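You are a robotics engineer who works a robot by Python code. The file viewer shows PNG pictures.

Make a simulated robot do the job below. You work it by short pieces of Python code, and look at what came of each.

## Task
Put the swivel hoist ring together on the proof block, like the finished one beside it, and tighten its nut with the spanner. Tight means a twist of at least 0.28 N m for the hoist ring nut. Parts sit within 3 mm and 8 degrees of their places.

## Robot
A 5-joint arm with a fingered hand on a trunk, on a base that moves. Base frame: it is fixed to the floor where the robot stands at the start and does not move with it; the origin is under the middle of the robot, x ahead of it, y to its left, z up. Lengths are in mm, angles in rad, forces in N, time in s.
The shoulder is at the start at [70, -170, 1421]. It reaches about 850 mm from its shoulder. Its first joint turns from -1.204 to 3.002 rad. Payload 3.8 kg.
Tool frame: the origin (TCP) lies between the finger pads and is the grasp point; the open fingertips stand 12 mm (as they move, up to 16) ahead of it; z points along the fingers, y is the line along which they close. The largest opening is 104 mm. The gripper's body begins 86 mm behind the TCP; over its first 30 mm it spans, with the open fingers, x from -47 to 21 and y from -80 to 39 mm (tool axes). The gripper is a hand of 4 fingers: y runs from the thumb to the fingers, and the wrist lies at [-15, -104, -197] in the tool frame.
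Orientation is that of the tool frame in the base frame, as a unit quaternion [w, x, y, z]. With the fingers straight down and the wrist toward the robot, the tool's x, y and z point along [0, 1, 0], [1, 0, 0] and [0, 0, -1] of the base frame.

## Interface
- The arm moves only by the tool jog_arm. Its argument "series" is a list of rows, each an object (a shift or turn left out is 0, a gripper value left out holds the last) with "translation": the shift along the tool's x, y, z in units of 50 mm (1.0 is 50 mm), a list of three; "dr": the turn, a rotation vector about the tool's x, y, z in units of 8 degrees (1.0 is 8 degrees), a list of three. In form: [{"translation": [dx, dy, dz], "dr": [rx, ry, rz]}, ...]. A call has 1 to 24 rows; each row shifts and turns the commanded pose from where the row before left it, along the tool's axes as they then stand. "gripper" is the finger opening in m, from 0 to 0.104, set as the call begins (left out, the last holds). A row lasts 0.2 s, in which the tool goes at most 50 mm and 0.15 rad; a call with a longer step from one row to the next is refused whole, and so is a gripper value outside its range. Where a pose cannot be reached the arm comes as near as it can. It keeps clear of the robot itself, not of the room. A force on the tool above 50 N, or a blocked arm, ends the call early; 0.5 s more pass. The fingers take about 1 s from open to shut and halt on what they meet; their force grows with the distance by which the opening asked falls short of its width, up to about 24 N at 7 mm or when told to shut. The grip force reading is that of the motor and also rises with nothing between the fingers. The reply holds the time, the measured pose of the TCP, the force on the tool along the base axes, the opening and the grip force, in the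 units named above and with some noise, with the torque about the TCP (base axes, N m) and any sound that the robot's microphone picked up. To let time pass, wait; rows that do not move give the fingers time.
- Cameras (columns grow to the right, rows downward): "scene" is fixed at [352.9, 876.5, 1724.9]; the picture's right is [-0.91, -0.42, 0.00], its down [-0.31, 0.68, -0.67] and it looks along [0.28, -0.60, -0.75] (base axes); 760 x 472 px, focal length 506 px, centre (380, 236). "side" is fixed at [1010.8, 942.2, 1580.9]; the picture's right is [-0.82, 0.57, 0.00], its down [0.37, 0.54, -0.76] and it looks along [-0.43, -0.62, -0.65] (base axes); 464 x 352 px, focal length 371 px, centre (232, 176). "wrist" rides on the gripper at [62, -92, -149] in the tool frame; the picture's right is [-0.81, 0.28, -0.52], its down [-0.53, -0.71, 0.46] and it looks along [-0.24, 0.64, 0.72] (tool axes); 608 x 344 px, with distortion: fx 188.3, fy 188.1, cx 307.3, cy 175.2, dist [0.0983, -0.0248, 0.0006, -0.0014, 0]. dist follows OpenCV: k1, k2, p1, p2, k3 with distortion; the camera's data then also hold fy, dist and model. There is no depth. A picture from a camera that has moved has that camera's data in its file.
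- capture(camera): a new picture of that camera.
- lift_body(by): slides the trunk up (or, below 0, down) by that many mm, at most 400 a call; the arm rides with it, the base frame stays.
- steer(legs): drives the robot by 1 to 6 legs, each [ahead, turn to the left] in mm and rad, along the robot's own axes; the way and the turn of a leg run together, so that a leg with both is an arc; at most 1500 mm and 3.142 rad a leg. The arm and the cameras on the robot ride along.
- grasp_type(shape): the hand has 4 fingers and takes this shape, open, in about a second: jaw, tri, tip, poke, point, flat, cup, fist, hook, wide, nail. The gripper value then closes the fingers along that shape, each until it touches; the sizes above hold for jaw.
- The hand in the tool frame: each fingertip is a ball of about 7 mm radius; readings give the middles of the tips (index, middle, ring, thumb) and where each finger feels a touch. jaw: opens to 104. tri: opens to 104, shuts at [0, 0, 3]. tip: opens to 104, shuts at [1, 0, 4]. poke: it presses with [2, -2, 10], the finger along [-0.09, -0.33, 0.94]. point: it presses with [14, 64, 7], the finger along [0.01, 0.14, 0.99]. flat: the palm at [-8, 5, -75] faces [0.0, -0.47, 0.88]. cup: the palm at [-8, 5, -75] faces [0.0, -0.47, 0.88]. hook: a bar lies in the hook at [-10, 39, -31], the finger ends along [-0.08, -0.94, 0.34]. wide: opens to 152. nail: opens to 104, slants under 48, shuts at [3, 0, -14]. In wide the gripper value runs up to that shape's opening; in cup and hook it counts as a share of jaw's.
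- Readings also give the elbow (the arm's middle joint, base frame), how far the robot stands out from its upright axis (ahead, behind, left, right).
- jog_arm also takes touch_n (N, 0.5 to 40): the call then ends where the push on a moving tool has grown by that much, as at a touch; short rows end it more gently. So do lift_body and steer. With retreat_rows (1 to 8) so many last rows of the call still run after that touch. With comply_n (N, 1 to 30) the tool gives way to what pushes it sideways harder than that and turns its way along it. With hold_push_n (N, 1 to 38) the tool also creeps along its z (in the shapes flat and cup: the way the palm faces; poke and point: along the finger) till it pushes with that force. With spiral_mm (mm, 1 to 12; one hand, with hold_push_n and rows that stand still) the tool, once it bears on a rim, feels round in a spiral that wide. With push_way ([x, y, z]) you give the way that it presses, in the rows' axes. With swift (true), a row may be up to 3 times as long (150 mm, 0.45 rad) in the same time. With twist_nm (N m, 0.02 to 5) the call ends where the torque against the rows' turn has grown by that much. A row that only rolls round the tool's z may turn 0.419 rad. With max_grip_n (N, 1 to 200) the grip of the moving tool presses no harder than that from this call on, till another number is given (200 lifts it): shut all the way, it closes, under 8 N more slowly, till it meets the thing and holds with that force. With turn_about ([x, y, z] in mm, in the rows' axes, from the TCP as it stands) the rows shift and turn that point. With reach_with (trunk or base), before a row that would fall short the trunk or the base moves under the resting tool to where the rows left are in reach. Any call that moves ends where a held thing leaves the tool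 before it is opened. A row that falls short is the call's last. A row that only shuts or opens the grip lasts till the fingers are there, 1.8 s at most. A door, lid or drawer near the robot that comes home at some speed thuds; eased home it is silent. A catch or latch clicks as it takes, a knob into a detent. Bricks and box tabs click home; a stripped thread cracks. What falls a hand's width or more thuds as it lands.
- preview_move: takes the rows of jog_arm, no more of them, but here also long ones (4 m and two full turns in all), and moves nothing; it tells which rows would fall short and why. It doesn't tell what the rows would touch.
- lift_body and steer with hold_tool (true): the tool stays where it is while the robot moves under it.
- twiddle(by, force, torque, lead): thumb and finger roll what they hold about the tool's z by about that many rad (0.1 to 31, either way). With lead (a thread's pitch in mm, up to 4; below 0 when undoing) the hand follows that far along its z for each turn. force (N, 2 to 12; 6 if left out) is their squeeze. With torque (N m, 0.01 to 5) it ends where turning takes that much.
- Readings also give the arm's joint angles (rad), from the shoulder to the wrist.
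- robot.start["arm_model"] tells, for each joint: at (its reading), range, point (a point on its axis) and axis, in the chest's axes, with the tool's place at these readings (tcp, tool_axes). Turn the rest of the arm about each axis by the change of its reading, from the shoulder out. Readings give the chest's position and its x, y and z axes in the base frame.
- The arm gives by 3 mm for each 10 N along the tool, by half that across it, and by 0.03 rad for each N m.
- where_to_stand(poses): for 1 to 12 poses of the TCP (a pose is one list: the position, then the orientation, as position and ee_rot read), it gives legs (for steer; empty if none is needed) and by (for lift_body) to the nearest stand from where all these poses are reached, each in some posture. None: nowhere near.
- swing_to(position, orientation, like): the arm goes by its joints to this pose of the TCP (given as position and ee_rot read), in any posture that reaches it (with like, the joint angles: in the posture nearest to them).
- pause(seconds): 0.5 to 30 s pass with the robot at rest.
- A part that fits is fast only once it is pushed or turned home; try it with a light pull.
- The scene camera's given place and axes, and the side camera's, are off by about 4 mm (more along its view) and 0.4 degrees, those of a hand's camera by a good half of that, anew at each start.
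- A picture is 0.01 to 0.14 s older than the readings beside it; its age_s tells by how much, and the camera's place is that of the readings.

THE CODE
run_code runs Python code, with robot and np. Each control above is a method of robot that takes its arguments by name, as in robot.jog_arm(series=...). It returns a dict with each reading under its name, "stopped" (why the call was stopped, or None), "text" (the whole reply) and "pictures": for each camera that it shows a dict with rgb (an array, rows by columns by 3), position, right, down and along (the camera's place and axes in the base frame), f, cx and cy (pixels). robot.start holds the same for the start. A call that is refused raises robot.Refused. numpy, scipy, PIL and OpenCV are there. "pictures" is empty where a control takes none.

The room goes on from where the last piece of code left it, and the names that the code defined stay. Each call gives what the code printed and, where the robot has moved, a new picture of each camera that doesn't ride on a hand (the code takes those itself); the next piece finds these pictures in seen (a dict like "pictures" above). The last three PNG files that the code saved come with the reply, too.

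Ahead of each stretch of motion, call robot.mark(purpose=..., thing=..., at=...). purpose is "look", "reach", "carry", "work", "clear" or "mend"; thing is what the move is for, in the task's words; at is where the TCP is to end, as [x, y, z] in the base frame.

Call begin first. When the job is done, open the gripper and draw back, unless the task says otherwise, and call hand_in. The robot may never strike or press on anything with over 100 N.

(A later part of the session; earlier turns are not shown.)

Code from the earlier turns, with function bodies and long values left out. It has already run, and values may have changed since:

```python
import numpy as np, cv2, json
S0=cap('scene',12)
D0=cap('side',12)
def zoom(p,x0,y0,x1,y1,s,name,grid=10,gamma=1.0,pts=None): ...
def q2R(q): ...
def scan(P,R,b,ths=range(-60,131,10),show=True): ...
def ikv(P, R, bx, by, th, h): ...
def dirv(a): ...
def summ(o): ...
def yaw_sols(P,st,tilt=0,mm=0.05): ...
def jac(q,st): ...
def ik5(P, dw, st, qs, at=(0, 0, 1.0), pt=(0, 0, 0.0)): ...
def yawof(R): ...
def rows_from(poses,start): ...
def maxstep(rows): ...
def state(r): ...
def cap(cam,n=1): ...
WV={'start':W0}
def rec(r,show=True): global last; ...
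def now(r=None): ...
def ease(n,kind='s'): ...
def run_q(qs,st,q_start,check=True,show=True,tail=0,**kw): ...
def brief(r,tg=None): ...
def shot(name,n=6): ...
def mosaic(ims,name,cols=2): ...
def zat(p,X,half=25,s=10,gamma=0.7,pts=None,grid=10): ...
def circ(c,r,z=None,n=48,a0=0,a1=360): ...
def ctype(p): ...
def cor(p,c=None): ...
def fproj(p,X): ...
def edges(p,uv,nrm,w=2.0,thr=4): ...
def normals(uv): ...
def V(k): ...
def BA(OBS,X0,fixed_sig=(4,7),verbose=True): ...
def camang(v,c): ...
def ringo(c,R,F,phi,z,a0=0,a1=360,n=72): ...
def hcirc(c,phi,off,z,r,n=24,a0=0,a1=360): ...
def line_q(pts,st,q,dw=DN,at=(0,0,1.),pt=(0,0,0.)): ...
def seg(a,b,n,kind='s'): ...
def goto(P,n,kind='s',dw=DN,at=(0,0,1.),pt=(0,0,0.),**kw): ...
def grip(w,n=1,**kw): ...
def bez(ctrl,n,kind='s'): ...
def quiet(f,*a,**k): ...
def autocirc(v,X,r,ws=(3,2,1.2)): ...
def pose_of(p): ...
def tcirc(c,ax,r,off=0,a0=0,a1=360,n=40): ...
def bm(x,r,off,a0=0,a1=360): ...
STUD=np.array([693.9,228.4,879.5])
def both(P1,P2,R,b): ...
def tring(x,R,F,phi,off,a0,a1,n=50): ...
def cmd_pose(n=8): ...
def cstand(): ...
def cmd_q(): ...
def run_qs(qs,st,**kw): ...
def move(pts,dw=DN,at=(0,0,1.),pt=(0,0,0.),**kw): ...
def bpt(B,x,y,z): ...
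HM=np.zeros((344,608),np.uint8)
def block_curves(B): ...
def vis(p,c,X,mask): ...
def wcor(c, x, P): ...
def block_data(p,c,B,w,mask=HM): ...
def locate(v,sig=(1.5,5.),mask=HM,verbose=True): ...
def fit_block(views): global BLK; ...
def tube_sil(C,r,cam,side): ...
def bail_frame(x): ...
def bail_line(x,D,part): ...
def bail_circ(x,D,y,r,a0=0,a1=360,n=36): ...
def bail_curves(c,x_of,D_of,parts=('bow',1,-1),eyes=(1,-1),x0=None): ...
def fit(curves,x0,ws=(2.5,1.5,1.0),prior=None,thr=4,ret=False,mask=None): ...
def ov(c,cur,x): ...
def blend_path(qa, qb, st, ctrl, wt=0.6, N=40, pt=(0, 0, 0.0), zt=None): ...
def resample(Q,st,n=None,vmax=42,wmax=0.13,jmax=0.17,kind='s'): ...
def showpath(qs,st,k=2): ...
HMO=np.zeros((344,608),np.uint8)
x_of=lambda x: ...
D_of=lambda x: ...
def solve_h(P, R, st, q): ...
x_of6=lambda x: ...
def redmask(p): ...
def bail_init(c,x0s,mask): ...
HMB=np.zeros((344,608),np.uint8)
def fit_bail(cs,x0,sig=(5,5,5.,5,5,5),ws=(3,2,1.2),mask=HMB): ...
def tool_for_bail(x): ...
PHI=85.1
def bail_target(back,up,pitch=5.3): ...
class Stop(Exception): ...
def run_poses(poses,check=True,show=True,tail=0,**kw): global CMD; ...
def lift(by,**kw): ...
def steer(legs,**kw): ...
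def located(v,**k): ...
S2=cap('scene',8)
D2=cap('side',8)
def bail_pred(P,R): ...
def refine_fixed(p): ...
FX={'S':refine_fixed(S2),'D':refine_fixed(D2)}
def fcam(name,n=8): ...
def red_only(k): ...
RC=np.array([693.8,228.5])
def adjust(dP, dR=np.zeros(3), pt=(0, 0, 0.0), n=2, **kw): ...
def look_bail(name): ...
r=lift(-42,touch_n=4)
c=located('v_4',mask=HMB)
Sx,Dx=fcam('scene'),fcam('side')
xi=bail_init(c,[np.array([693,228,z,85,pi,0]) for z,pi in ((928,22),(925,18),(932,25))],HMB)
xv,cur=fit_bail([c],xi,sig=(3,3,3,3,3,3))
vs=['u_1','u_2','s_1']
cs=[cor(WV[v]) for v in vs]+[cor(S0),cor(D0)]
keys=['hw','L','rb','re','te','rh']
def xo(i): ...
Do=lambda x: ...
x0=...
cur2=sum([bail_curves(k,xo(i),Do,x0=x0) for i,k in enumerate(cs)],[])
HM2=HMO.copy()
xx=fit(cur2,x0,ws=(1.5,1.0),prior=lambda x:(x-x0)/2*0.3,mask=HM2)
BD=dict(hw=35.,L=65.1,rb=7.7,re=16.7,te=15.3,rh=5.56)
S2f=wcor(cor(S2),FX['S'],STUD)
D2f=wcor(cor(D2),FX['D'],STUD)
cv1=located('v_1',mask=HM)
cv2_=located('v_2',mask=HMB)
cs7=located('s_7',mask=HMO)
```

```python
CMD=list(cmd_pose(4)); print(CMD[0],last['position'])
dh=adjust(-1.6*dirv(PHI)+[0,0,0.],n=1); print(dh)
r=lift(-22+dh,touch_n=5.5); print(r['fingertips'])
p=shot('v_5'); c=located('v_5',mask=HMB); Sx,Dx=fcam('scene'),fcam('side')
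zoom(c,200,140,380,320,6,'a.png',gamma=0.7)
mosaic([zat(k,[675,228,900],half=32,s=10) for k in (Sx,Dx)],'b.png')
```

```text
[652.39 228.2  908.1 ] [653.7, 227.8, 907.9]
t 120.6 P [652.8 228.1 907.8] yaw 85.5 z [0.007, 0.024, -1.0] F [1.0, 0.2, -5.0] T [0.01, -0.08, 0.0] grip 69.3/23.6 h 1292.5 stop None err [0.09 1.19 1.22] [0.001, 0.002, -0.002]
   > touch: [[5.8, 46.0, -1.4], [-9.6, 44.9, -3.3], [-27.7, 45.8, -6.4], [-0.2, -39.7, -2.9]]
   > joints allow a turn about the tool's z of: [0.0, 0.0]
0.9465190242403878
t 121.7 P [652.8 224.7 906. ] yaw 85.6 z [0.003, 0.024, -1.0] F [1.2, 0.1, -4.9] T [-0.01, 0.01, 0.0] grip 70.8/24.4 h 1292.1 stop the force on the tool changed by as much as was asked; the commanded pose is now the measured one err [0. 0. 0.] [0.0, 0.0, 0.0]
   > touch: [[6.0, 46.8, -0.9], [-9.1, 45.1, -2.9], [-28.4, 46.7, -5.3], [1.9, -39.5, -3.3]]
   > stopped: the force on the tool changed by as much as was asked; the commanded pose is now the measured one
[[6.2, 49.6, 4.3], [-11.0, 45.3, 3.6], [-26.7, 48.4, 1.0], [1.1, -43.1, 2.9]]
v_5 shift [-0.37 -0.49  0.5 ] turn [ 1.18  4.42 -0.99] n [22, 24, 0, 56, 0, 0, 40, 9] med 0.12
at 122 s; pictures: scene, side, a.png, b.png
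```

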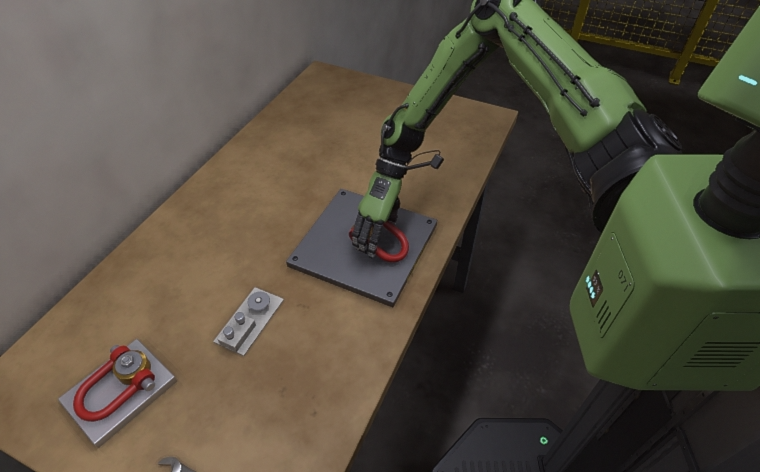

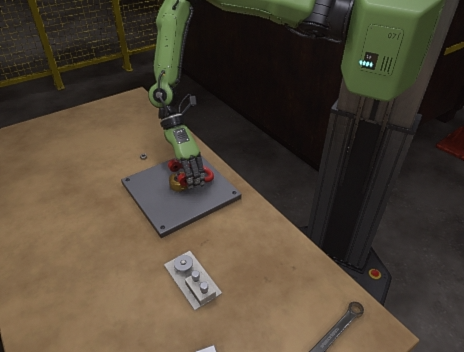

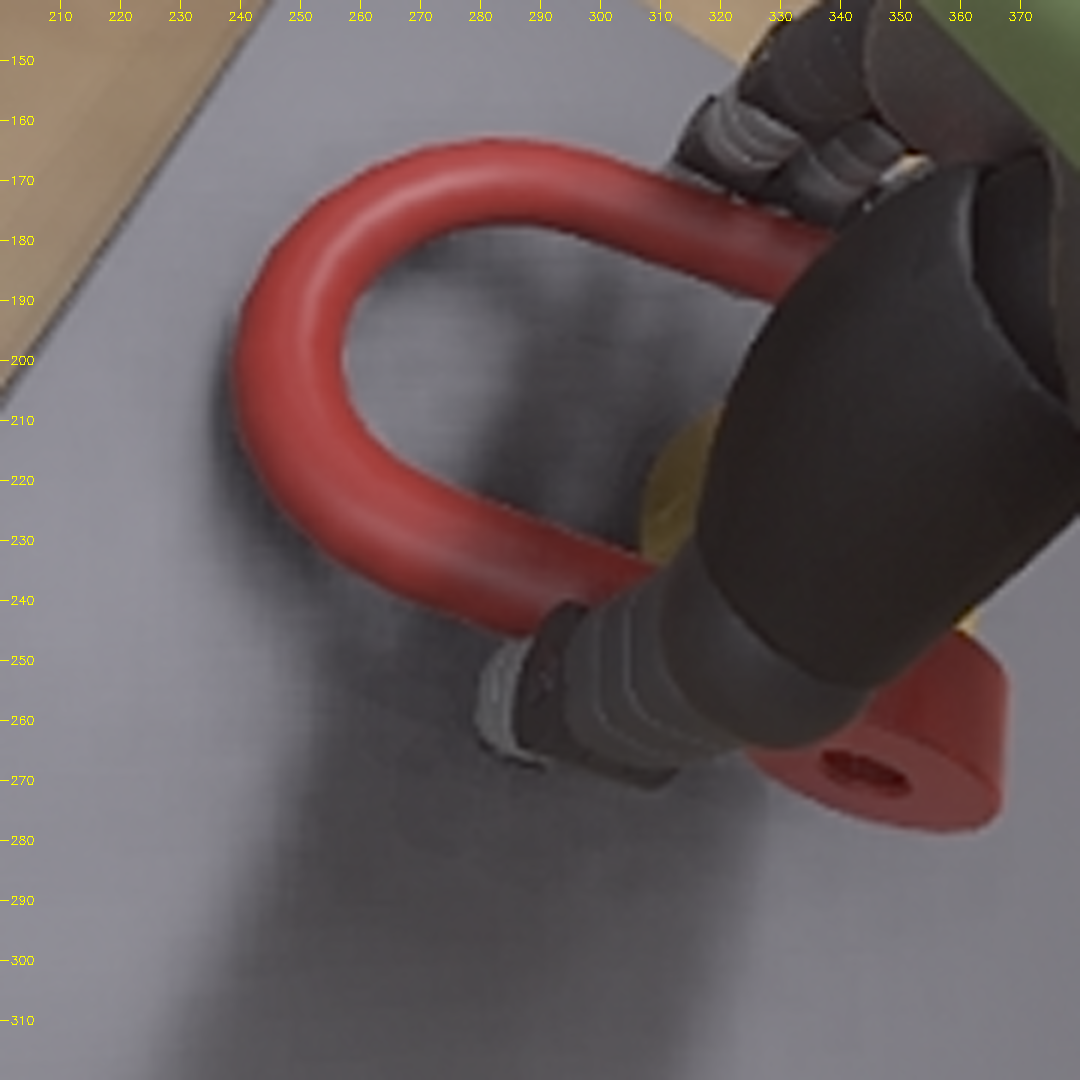

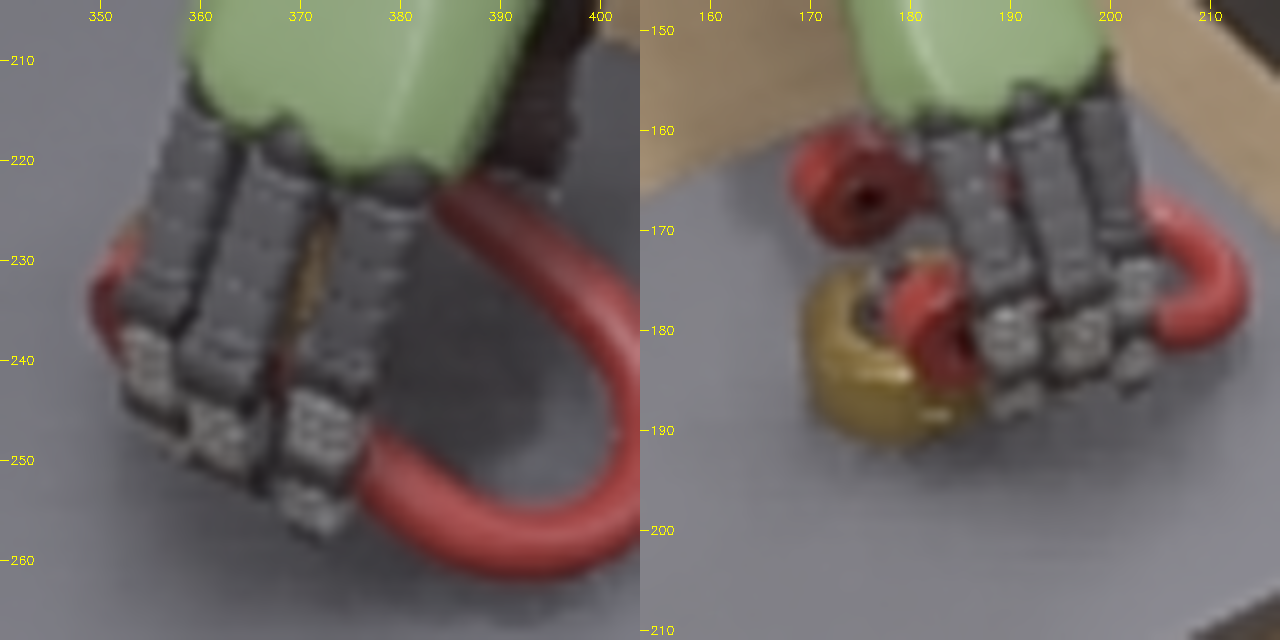

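```python
def wrench(n=3):
    Fs=[];Ts=[]
    for i in range(n):
        r=rec(robot.pause(seconds=0.5),False); Fs.append(r.get('mean force',r['force'])); Ts.append(r['ft_torque'])
    R=q2R(r['ee_rot']); F=np.mean(Fs,0); T=np.mean(Ts,0)
    print('F',F,'T',np.round(T,3).tolist(),'| tool F',R.T@F,'T',np.round(R.T@T,3).tolist()); return F,T
r=lift(-6,touch_n=14); print(r['fingertips'])
F,T=wrench(3)
p=shot('v_6'); c=located('v_6',mask=HMB); Sx,Dx=fcam('scene'),fcam('side')
zoom(c,200,140,380,320,6,'a.png',gamma=0.7)
mosaic([zat(k,[675,228,900],half=32,s=10) for k in (Sx,Dx)],'b.png')
```

```text
t 122.5 P [651.7 226.1 904. ] yaw 85.9 z [0.005, 0.028, -1.0] F [-0.4, -1.5, 4.8] T [0.13, -0.02, 0.01] grip 67.6/24.0 h 1285.1 stop None err [-1.1  1.4  4. ] [0.004, -0.002, 0.004]
   > touch: [[7.7, 47.0, -4.5], [-8.3, 45.1, -6.3], [-29.0, 47.1, -7.7], [0.7, -39.5, -4.1]]
[[6.2, 49.6, 4.3], [-10.9, 44.2, 4.3], [-28.1, 48.1, 0.6], [0.4, -42.3, 3.6]]
F [ 0.15 -1.73  3.7 ] T [0.12, 0.047, 0.02] | tool F [-0.29 -1.61 -3.75] T [-0.116, 0.056, -0.018]
v_6 shift [-0.26 -0.62  0.13] turn [-0.14  3.36  0.1 ] n [22, 23, 0, 54, 0, 0, 40, 5] med 0.12
at 124 s; pictures: scene, side, a.png, b.png
```

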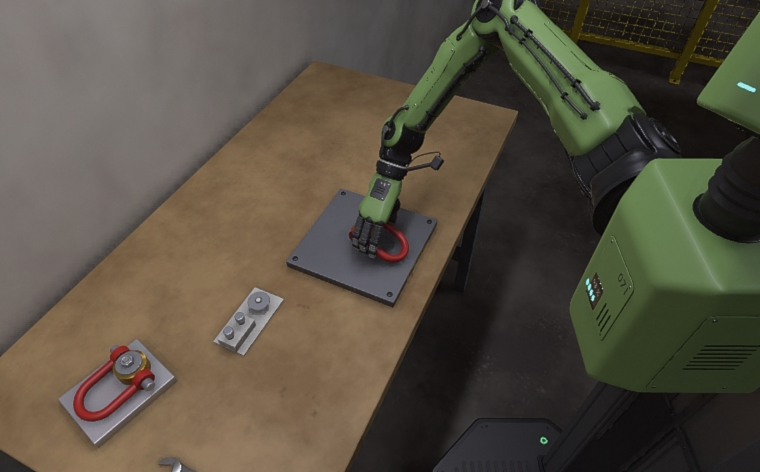

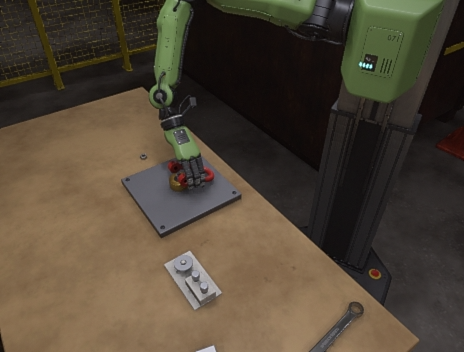

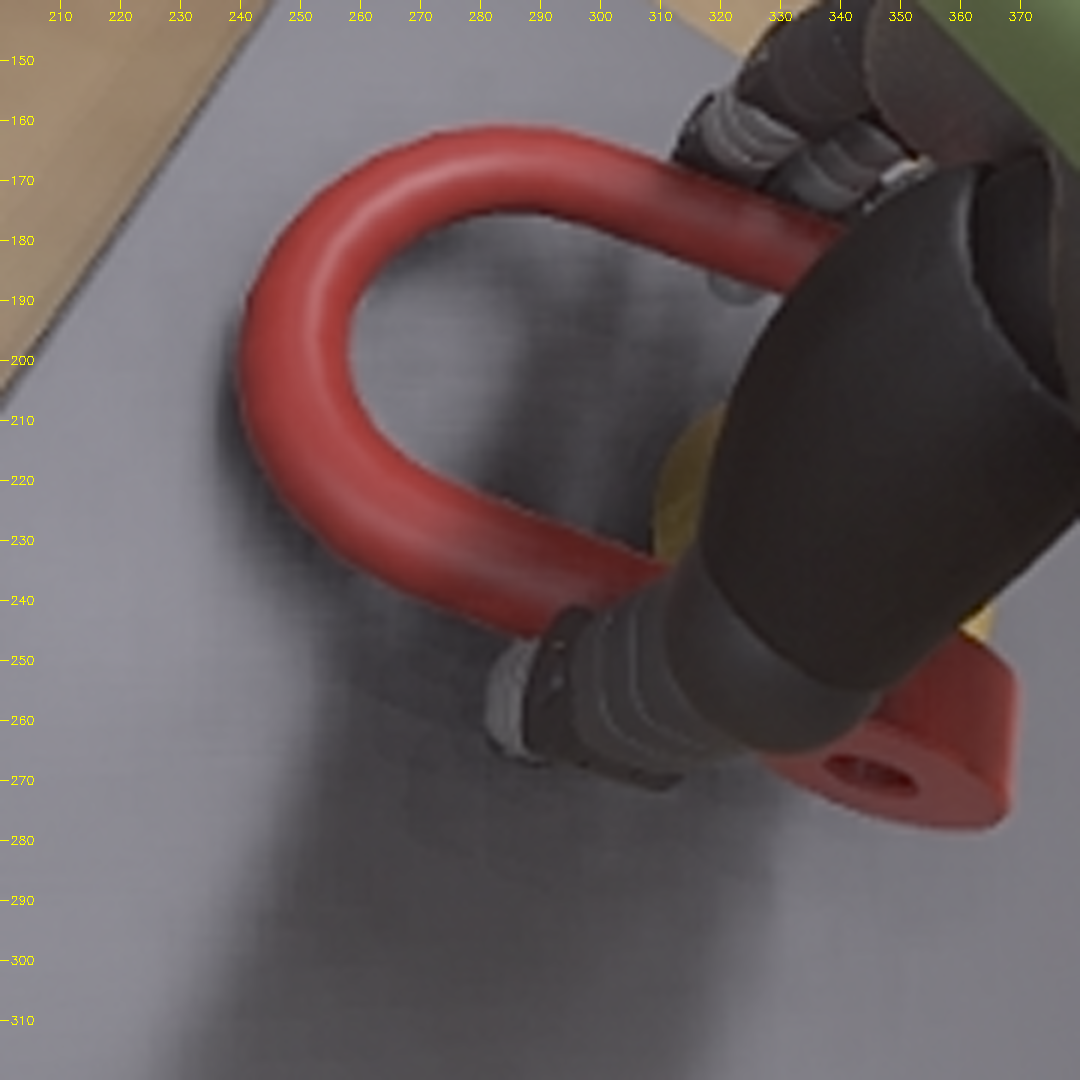

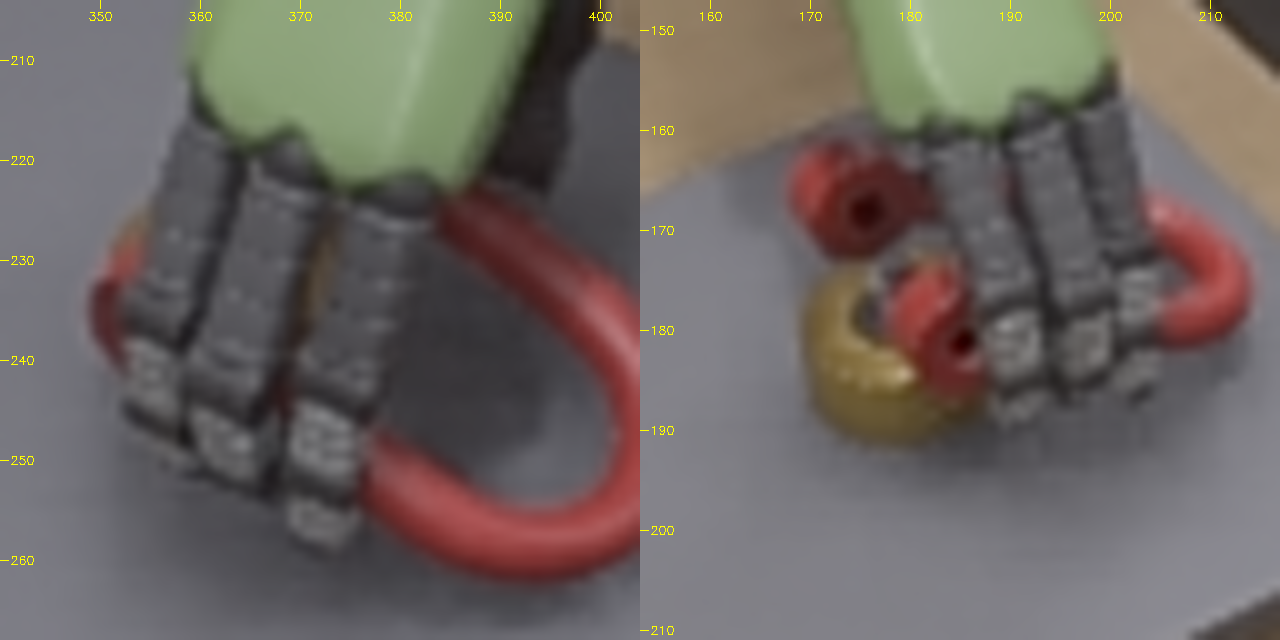

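```python
dh=adjust(3.0*dirv(PHI),n=2); print(dh)
r=lift(dh-3,touch_n=14); print(r['fingertips'])
F,T=wrench(2)
p=shot('v_7'); c=located('v_7',mask=HMB); Sx,Dx=fcam('scene'),fcam('side')
zoom(c,200,140,380,320,6,'a.png',gamma=0.7)
mosaic([zat(k,[675,228,900],half=32,s=10) for k in (Sx,Dx)],'b.png')
```

```text
t 124.8 P [653.  228.2 902.3] yaw 85.8 z [0.005, 0.026, -1.0] F [0.6, -0.7, -3.0] T [0.0, 0.09, 0.05] grip 67.7/23.9 h 1286.7 stop None err [ 1.49  1.48 -1.35] [0.004, 0.0, 0.003]
   > touch: [[7.3, 46.9, -3.6], [-9.4, 45.2, -5.0], [-29.3, 46.5, -7.0], [0.8, -39.0, -4.3]]
   > joints allow a turn about the tool's z of: [0.0, 0.0]
-1.7387246067401065
t 125.7 P [651.5 228.8 898.5] yaw 85.6 z [0.001, 0.024, -1.0] F [0.9, 0.3, -2.0] T [0.02, 0.15, -0.03] grip 67.5/23.9 h 1281.1 stop None err [-0.01  2.08 -0.42] [0.003, 0.004, 0.001]
   > touch: [[6.8, 46.9, -5.0], [-9.8, 45.4, -5.0], [-28.3, 47.0, -7.4], [0.9, -39.1, -3.7]]
[[6.2, 49.6, 4.3], [-10.9, 44.2, 4.3], [-27.7, 49.7, 0.4], [0.4, -42.3, 3.6]]
F [ 0.92 -0.28 -1.76] T [0.03, 0.145, 0.03] | tool F [-0.93 -0.25  1.76] T [-0.019, 0.148, -0.026]
v_7 shift [-1.07  1.03 -2.28] turn [-1.84 -0.56 -0.63] n [22, 19, 0, 53, 0, 0, 40, 0] med 0.13
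at 127 s; pictures: scene, side, a.png, b.png
```

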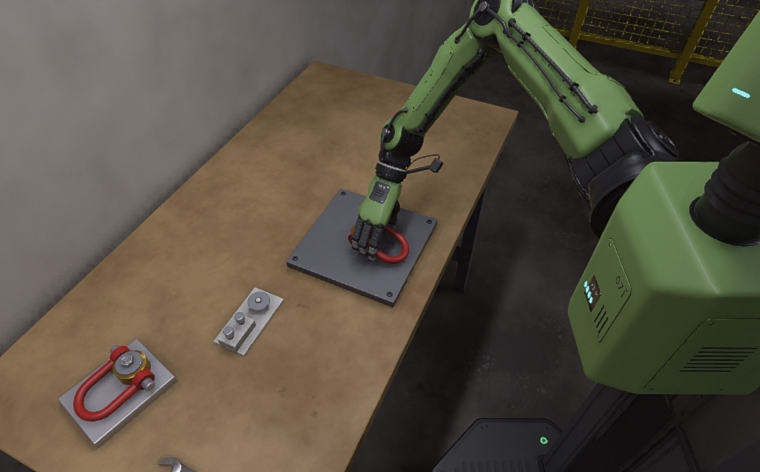

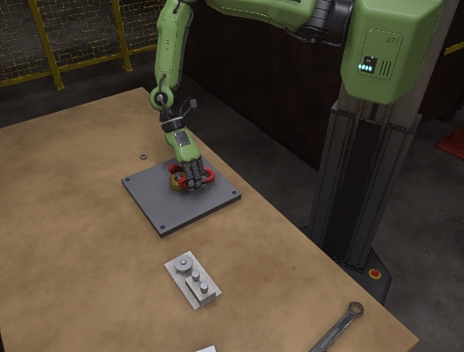

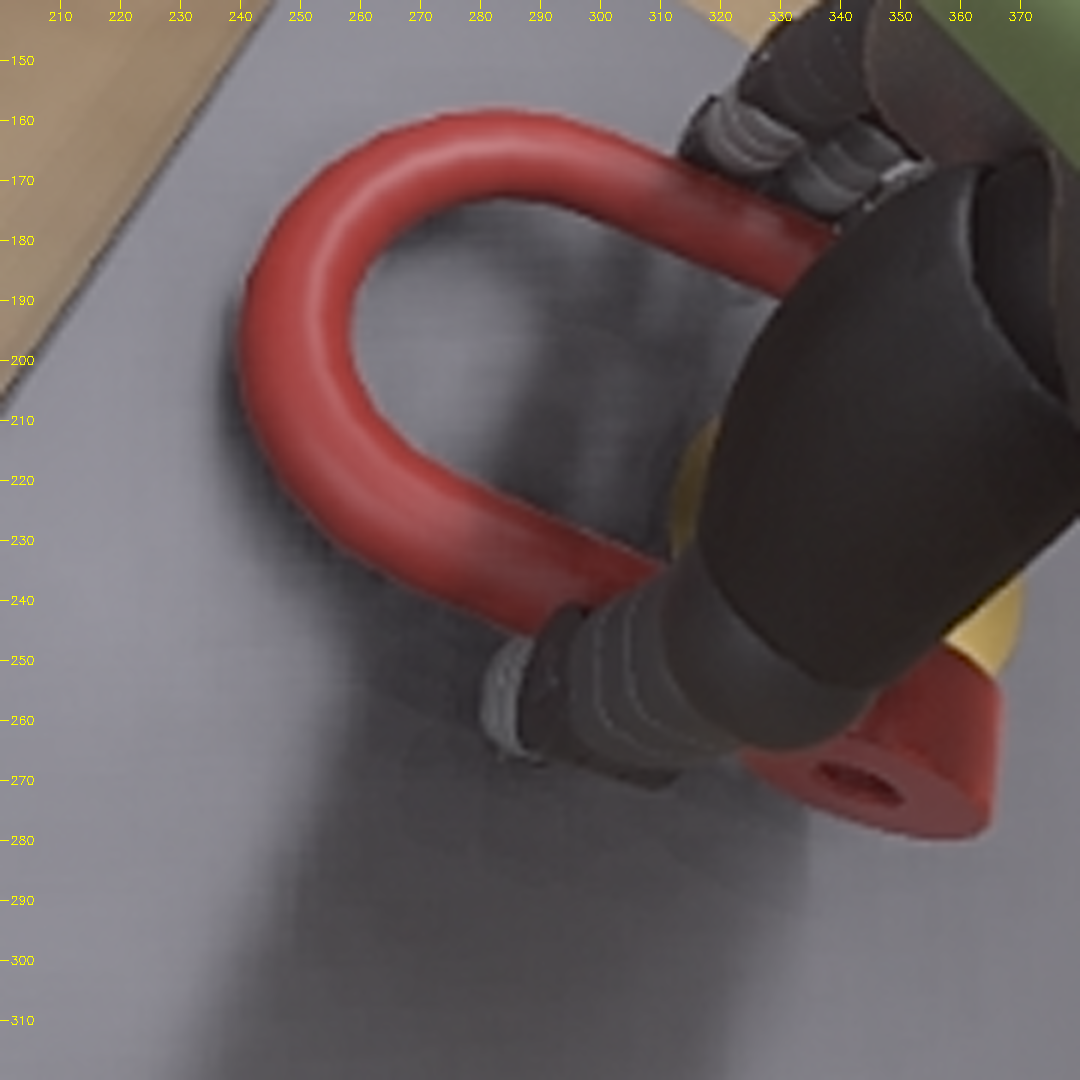

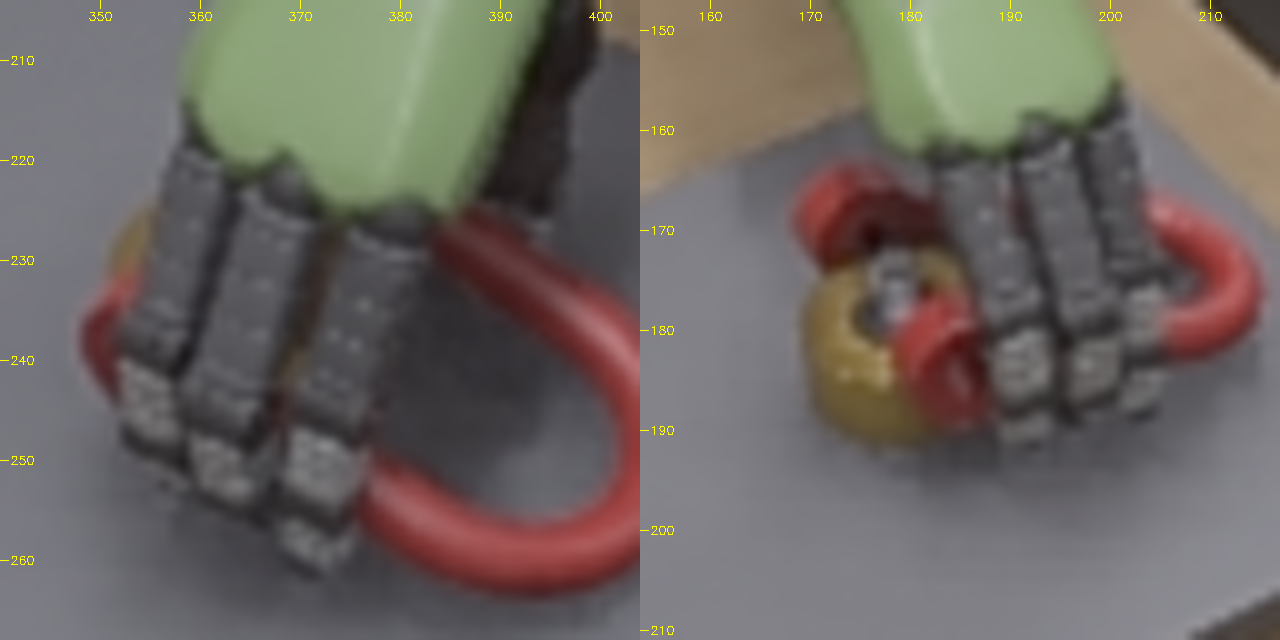

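```python
def fit_bail_now(c,guess):
    xi=bail_init(c,[np.array(g,float) for g in guess],HMB)
    best=None
    for dz in (0,-2,-4,-6):
        v=(xi[:3]-c['position']); v=v/abs(v[2]); x0=xi.copy(); x0[:3]-=dz*v
        cur=bail_curves(c,x_of6,D_of,x0=x0)
        x=quiet(fit,cur,x0,ws=(3,2,1.2),prior=lambda x:(x-x0)/np.array([3,3,3,3,3,3.]),mask=HMB)
        sc=0;n=0
        for _,f in cur:
            X=f(x); uv=fproj(c,X); ok=vis(0,c,X,HMB); e,o2=edges(c,np.where(ok[:,None],uv,10.),normals(uv),1.5); d=np.linalg.norm(e-uv,axis=1); sc+=np.where(o2,np.minimum(d,1),1)[ok].sum(); n+=ok.sum()
        print(dz,x,round(sc/n,3))
        if best is None or sc/n<best[0]: best=(sc/n,x,cur)
    return best[1],best[2]
xv,cur=fit_bail_now(c,[[690,228,914,85,16,0]])
xv2,_=fit_bail([red_only(Sx),red_only(Dx)],xv,sig=(3,3,1,1,0.5,0.5),ws=(2,1.5,1))
a=camang(c,RC)
xr=fit([(c,lambda x:ringo(x,28,25.8,PHI,909.5,-50,15,20)),(c,lambda x:ringo(x,28,25.8,PHI,885,150,185,12))],RC,ws=(3,2,1),thr=2)
zoom(c,200,140,380,320,6,'a.png',pts=np.vstack([ov(c,cur,xv),fproj(c,ringo(RC,28,25.8,PHI,909.5)),fproj(c,ringo(RC,28,25.8,PHI,885))]),gamma=0.7)
rc=[(cv1,lambda x:ringo(x,x[4],x[5],x[3],x[2])),(cv1,lambda x:circ(x,13.6,x[2],a0=100,a1=330)),(cs7,lambda x:ringo(x,x[4],x[5],x[3],x[2])),(cs7,lambda x:circ(x,13.6,x[2],a0=60,a1=300))]
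xr2=fit(rc,[*RC,909.5,85,28,25.8],ws=(2,1.5,1))
mosaic([zat(k,[*RC,903],half=36,s=8,pts=ov(k,rc,xr2)) for k in (cv1,cs7)],'b.png')
```

```text
0 [689.78 229.38 916.84  84.28  16.5    3.06] 0.298
-2 [689.82 229.42 916.75  84.34  16.41   3.04] 0.299
-4 [689.84 229.35 916.89  84.36  16.38   3.01] 0.307
-6 [692.82 232.81 915.7   89.06  11.63   0.2 ] 0.665
fit [691.39 228.02 917.1   85.01  16.41   3.99] n 307 med 0.18
fit [693.69 230.73] n 28 med 0.15
fit [691.57 228.24 913.76  85.15  27.22  24.9 ] n 235 med 0.23
at 127 s; pictures: a.png, b.png
```

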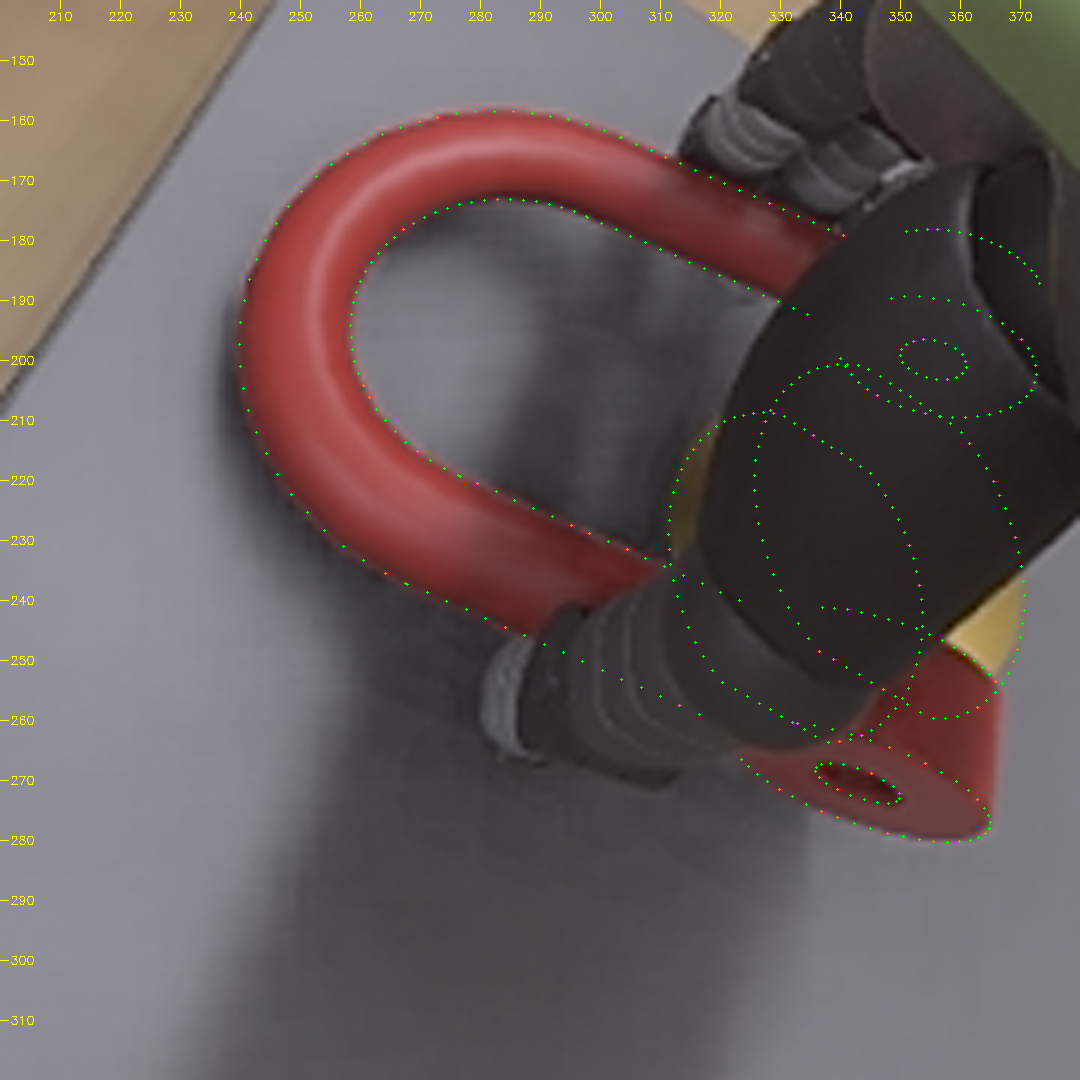

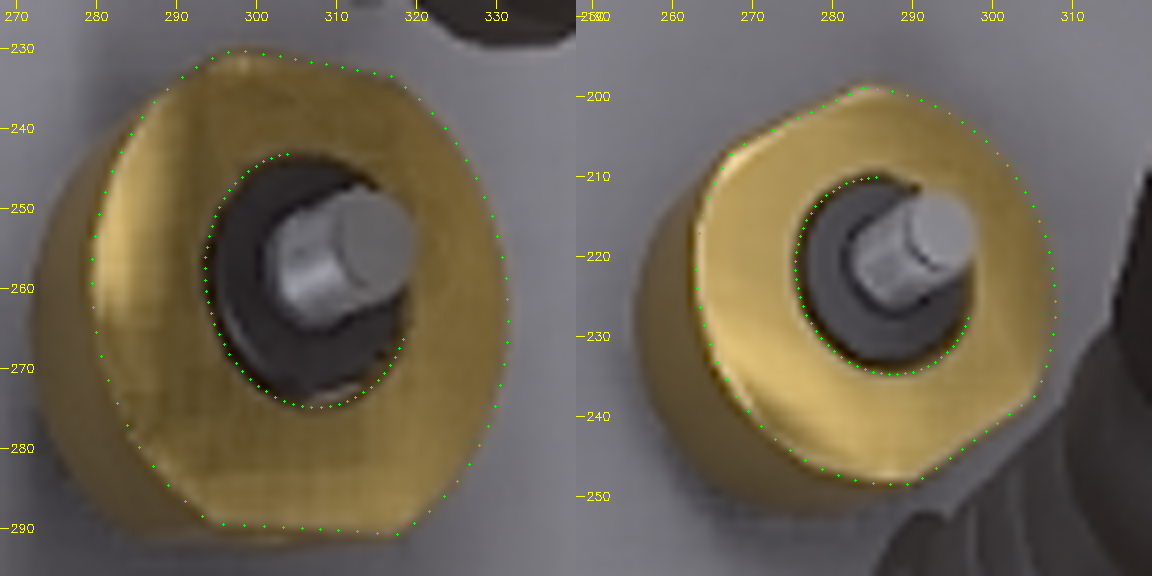

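```python
dh=adjust(1.3*dirv(PHI-90),n=1); print(dh)
r=lift(dh-8.5,touch_n=7); print(r['fingertips'])
p=shot('v_8'); c=located('v_8',mask=HMB); Sx,Dx=fcam('scene'),fcam('side')
xv,cur=fit_bail_now(c,[[692,229,903,85,9,1]])
xv2,_=fit_bail([red_only(Sx),red_only(Dx)],xv,sig=(3,3,1,1,0.5,0.5),ws=(2,1.5,1))
zoom(c,200,140,400,320,6,'a.png',pts=np.vstack([ov(c,cur,xv),fproj(c,ringo(RC,28,25.8,PHI,909.5)),fproj(c,ringo(RC,28,25.8,PHI,885))]),gamma=0.7)
mosaic([zat(k,[675,228,900],half=32,s=10) for k in (Sx,Dx)],'b.png')
```

```text
t 127.2 P [651.4 228.4 898.7] yaw 85.6 z [0.001, 0.022, -1.0] F [-0.7, 0.2, -3.0] T [0.0, 0.12, 0.0] grip 68.3/24.4 h 1281.2 stop None err [-2.03  1.39 -0.44] [-0.0, 0.003, 0.001]
   > touch: [[5.7, 47.3, -5.4], [-10.2, 44.6, -4.9], [-29.4, 46.2, -7.0], [0.7, -39.1, -3.1]]
   > joints allow a turn about the tool's z of: [0.0, 0.0]
-0.995610697785196
t 128.6 P [654.2 229.2 892.6] yaw 85.6 z [-0.005, 0.016, -1.0] F [0.0, 0.2, -2.0] T [-0.04, 0.15, -0.05] grip 69.5/23.8 h 1275.0 stop the force on the tool changed by as much as was asked; the commanded pose is now the measured one err [0. 0. 0.] [0.0, 0.0, 0.0]
   > touch: [[5.5, 46.9, -7.2], [-9.3, 44.2, -6.1], [-28.6, 46.8, -5.9], [1.1, -39.7, -4.0]]
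   > stopped: the force on the tool changed by as much as was asked; the commanded pose is now the measured one
[[5.3, 48.7, 4.1], [-10.9, 43.0, 3.3], [-26.6, 49.3, -0.4], [-0.6, -43.3, 2.6]]
v_8 shift [-1.06  0.33 -0.27] turn [-4.65 -1.79  0.4 ] n [23, 18, 0, 53, 0, 0, 40, 0] med 0.11
0 [693.32 229.06 909.5   84.58  11.78   3.32] 0.375
-2 [693.32 229.06 909.47  84.59  11.75   3.31] 0.374
-4 [693.4  229.08 909.41  84.72  11.61   3.39] 0.368
-6 [693.45 229.15 909.21  84.68  11.49   3.25] 0.379
fit [694.74 227.68 909.35  84.72  11.62   4.72] n 288 med 0.23
at 129 s; pictures: scene, side, a.png, b.png
```

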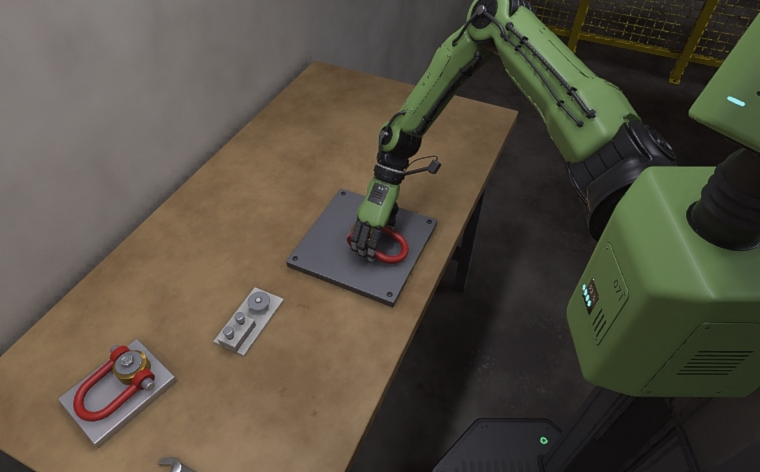

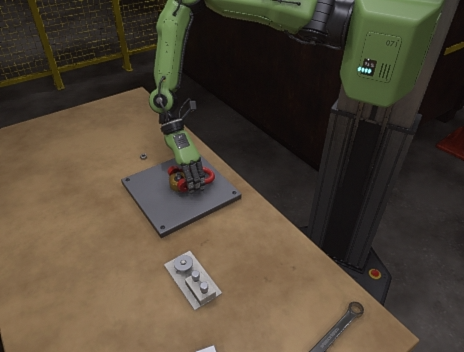

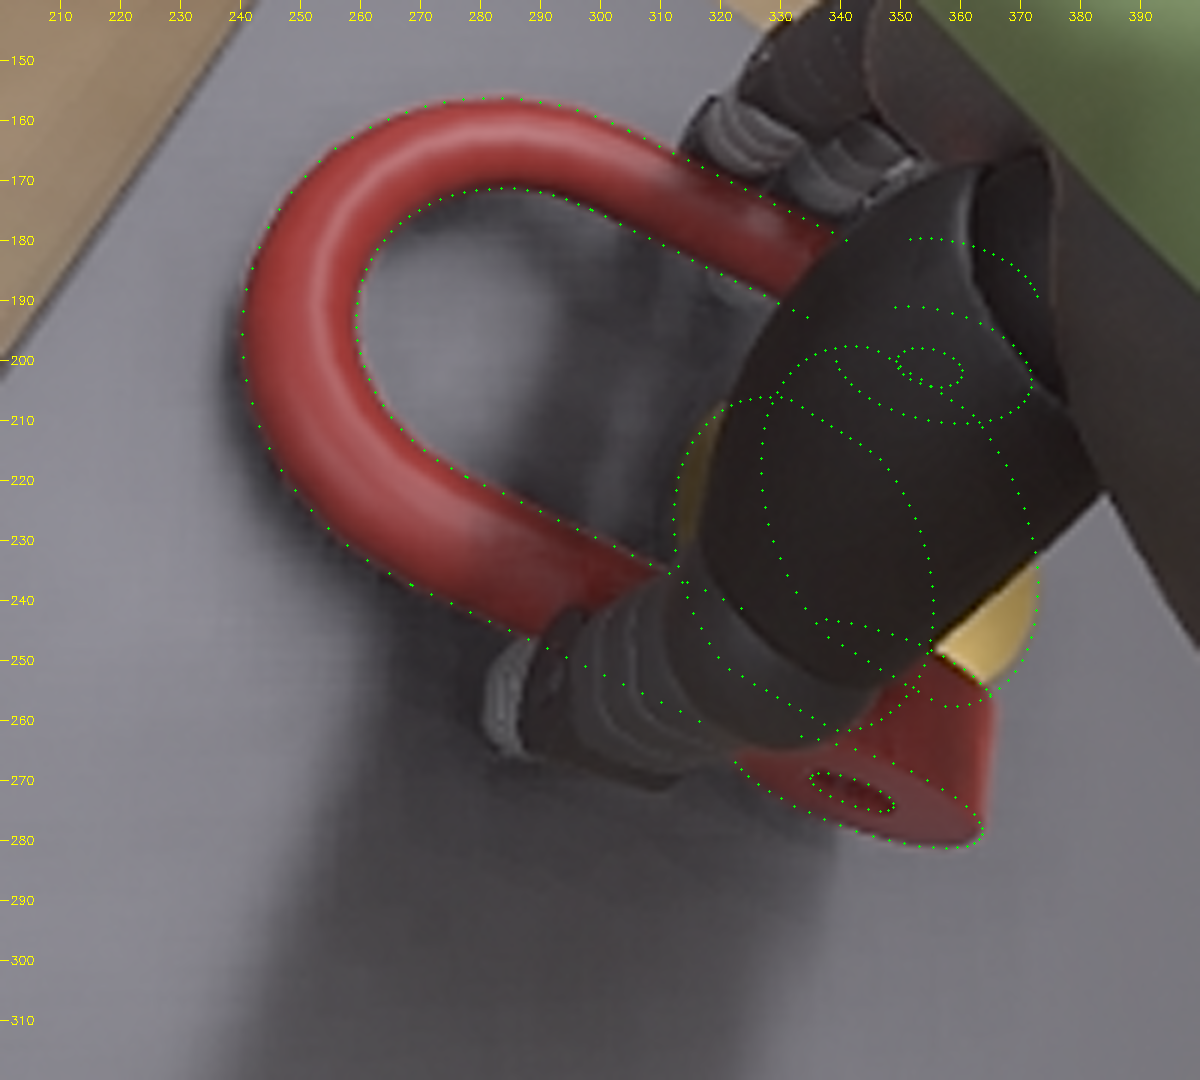

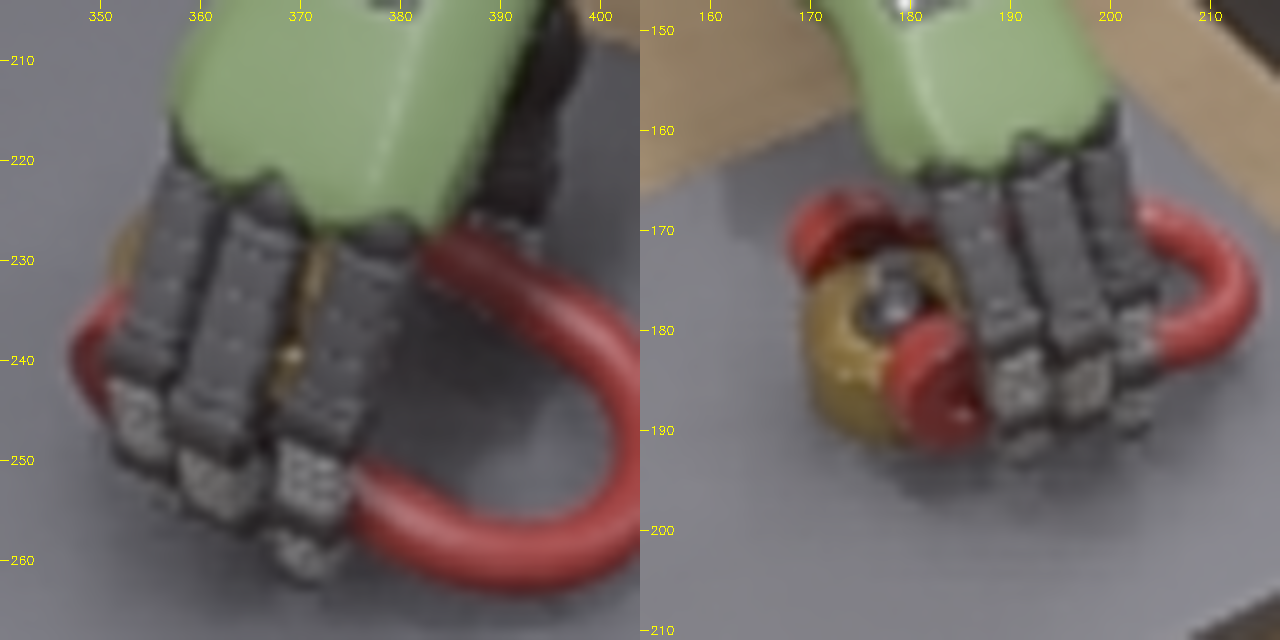

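```python
CMD=list(cmd_pose(4))
r=grip(0.0,n=5,max_grip_n=1.5)
p=shot('v_9'); c=located('v_9',mask=HMB); Sx,Dx=fcam('scene'),fcam('side')
xv,cur=fit_bail_now(c,[[694,229,899,85,5.5,0],[694,229,906,85,9,1]])
xv2,_=fit_bail([red_only(Sx),red_only(Dx)],xv,sig=(3,3,1,1,0.5,0.5),ws=(2,1.5,1))
zoom(c,200,140,400,320,6,'a.png',pts=np.vstack([ov(c,cur,xv),fproj(c,ringo(RC,28,25.8,PHI,909.5)),fproj(c,ringo(RC,28,25.8,PHI,885))]),gamma=0.7)
mosaic([zat(k,[675,228,900],half=32,s=10) for k in (Sx,Dx)],'b.png')
```

```text
t 129.9 P [653.8 229.2 892.9] yaw 85.6 z [-0.003, 0.02, -1.0] F [0.4, 0.3, -3.8] T [-0.03, 0.04, -0.02] grip 78.1/2.1 h 1275.3 stop None
   > mean force: [0.16, 0.65, -3.09]
   > touch: [[5.5, 46.1, -5.4], -, [-30.3, 45.3, -3.0], [-1.0, -39.8, -3.1]]
   > joints allow a turn about the tool's z of: [0.0, 0.0]
   tips [[6.4, 51.1, 4.1], [-10.8, 46.3, 3.5], [-28.0, 49.7, 0.4], [0.0, -44.8, 3.5]]
v_9 shift [-0.84  0.12 -0.43] turn [-1.69 -0.7   0.1 ] n [23, 18, 0, 53, 0, 0, 40, 0] med 0.12
0 [693.53 227.62 907.74  84.5   10.78   3.13] 0.357
-2 [693.55 227.64 907.68  84.57  10.69   3.15] 0.353
-4 [693.61 227.68 907.57  84.6   10.58   3.13] 0.353
-6 [698.75 231.59 905.53  85.89  14.75   8.71] 0.66
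fit [695.02 227.43 907.48  85.43  10.53   4.26] n 286 med 0.15
at 130 s; pictures: scene, side, a.png, b.png
```

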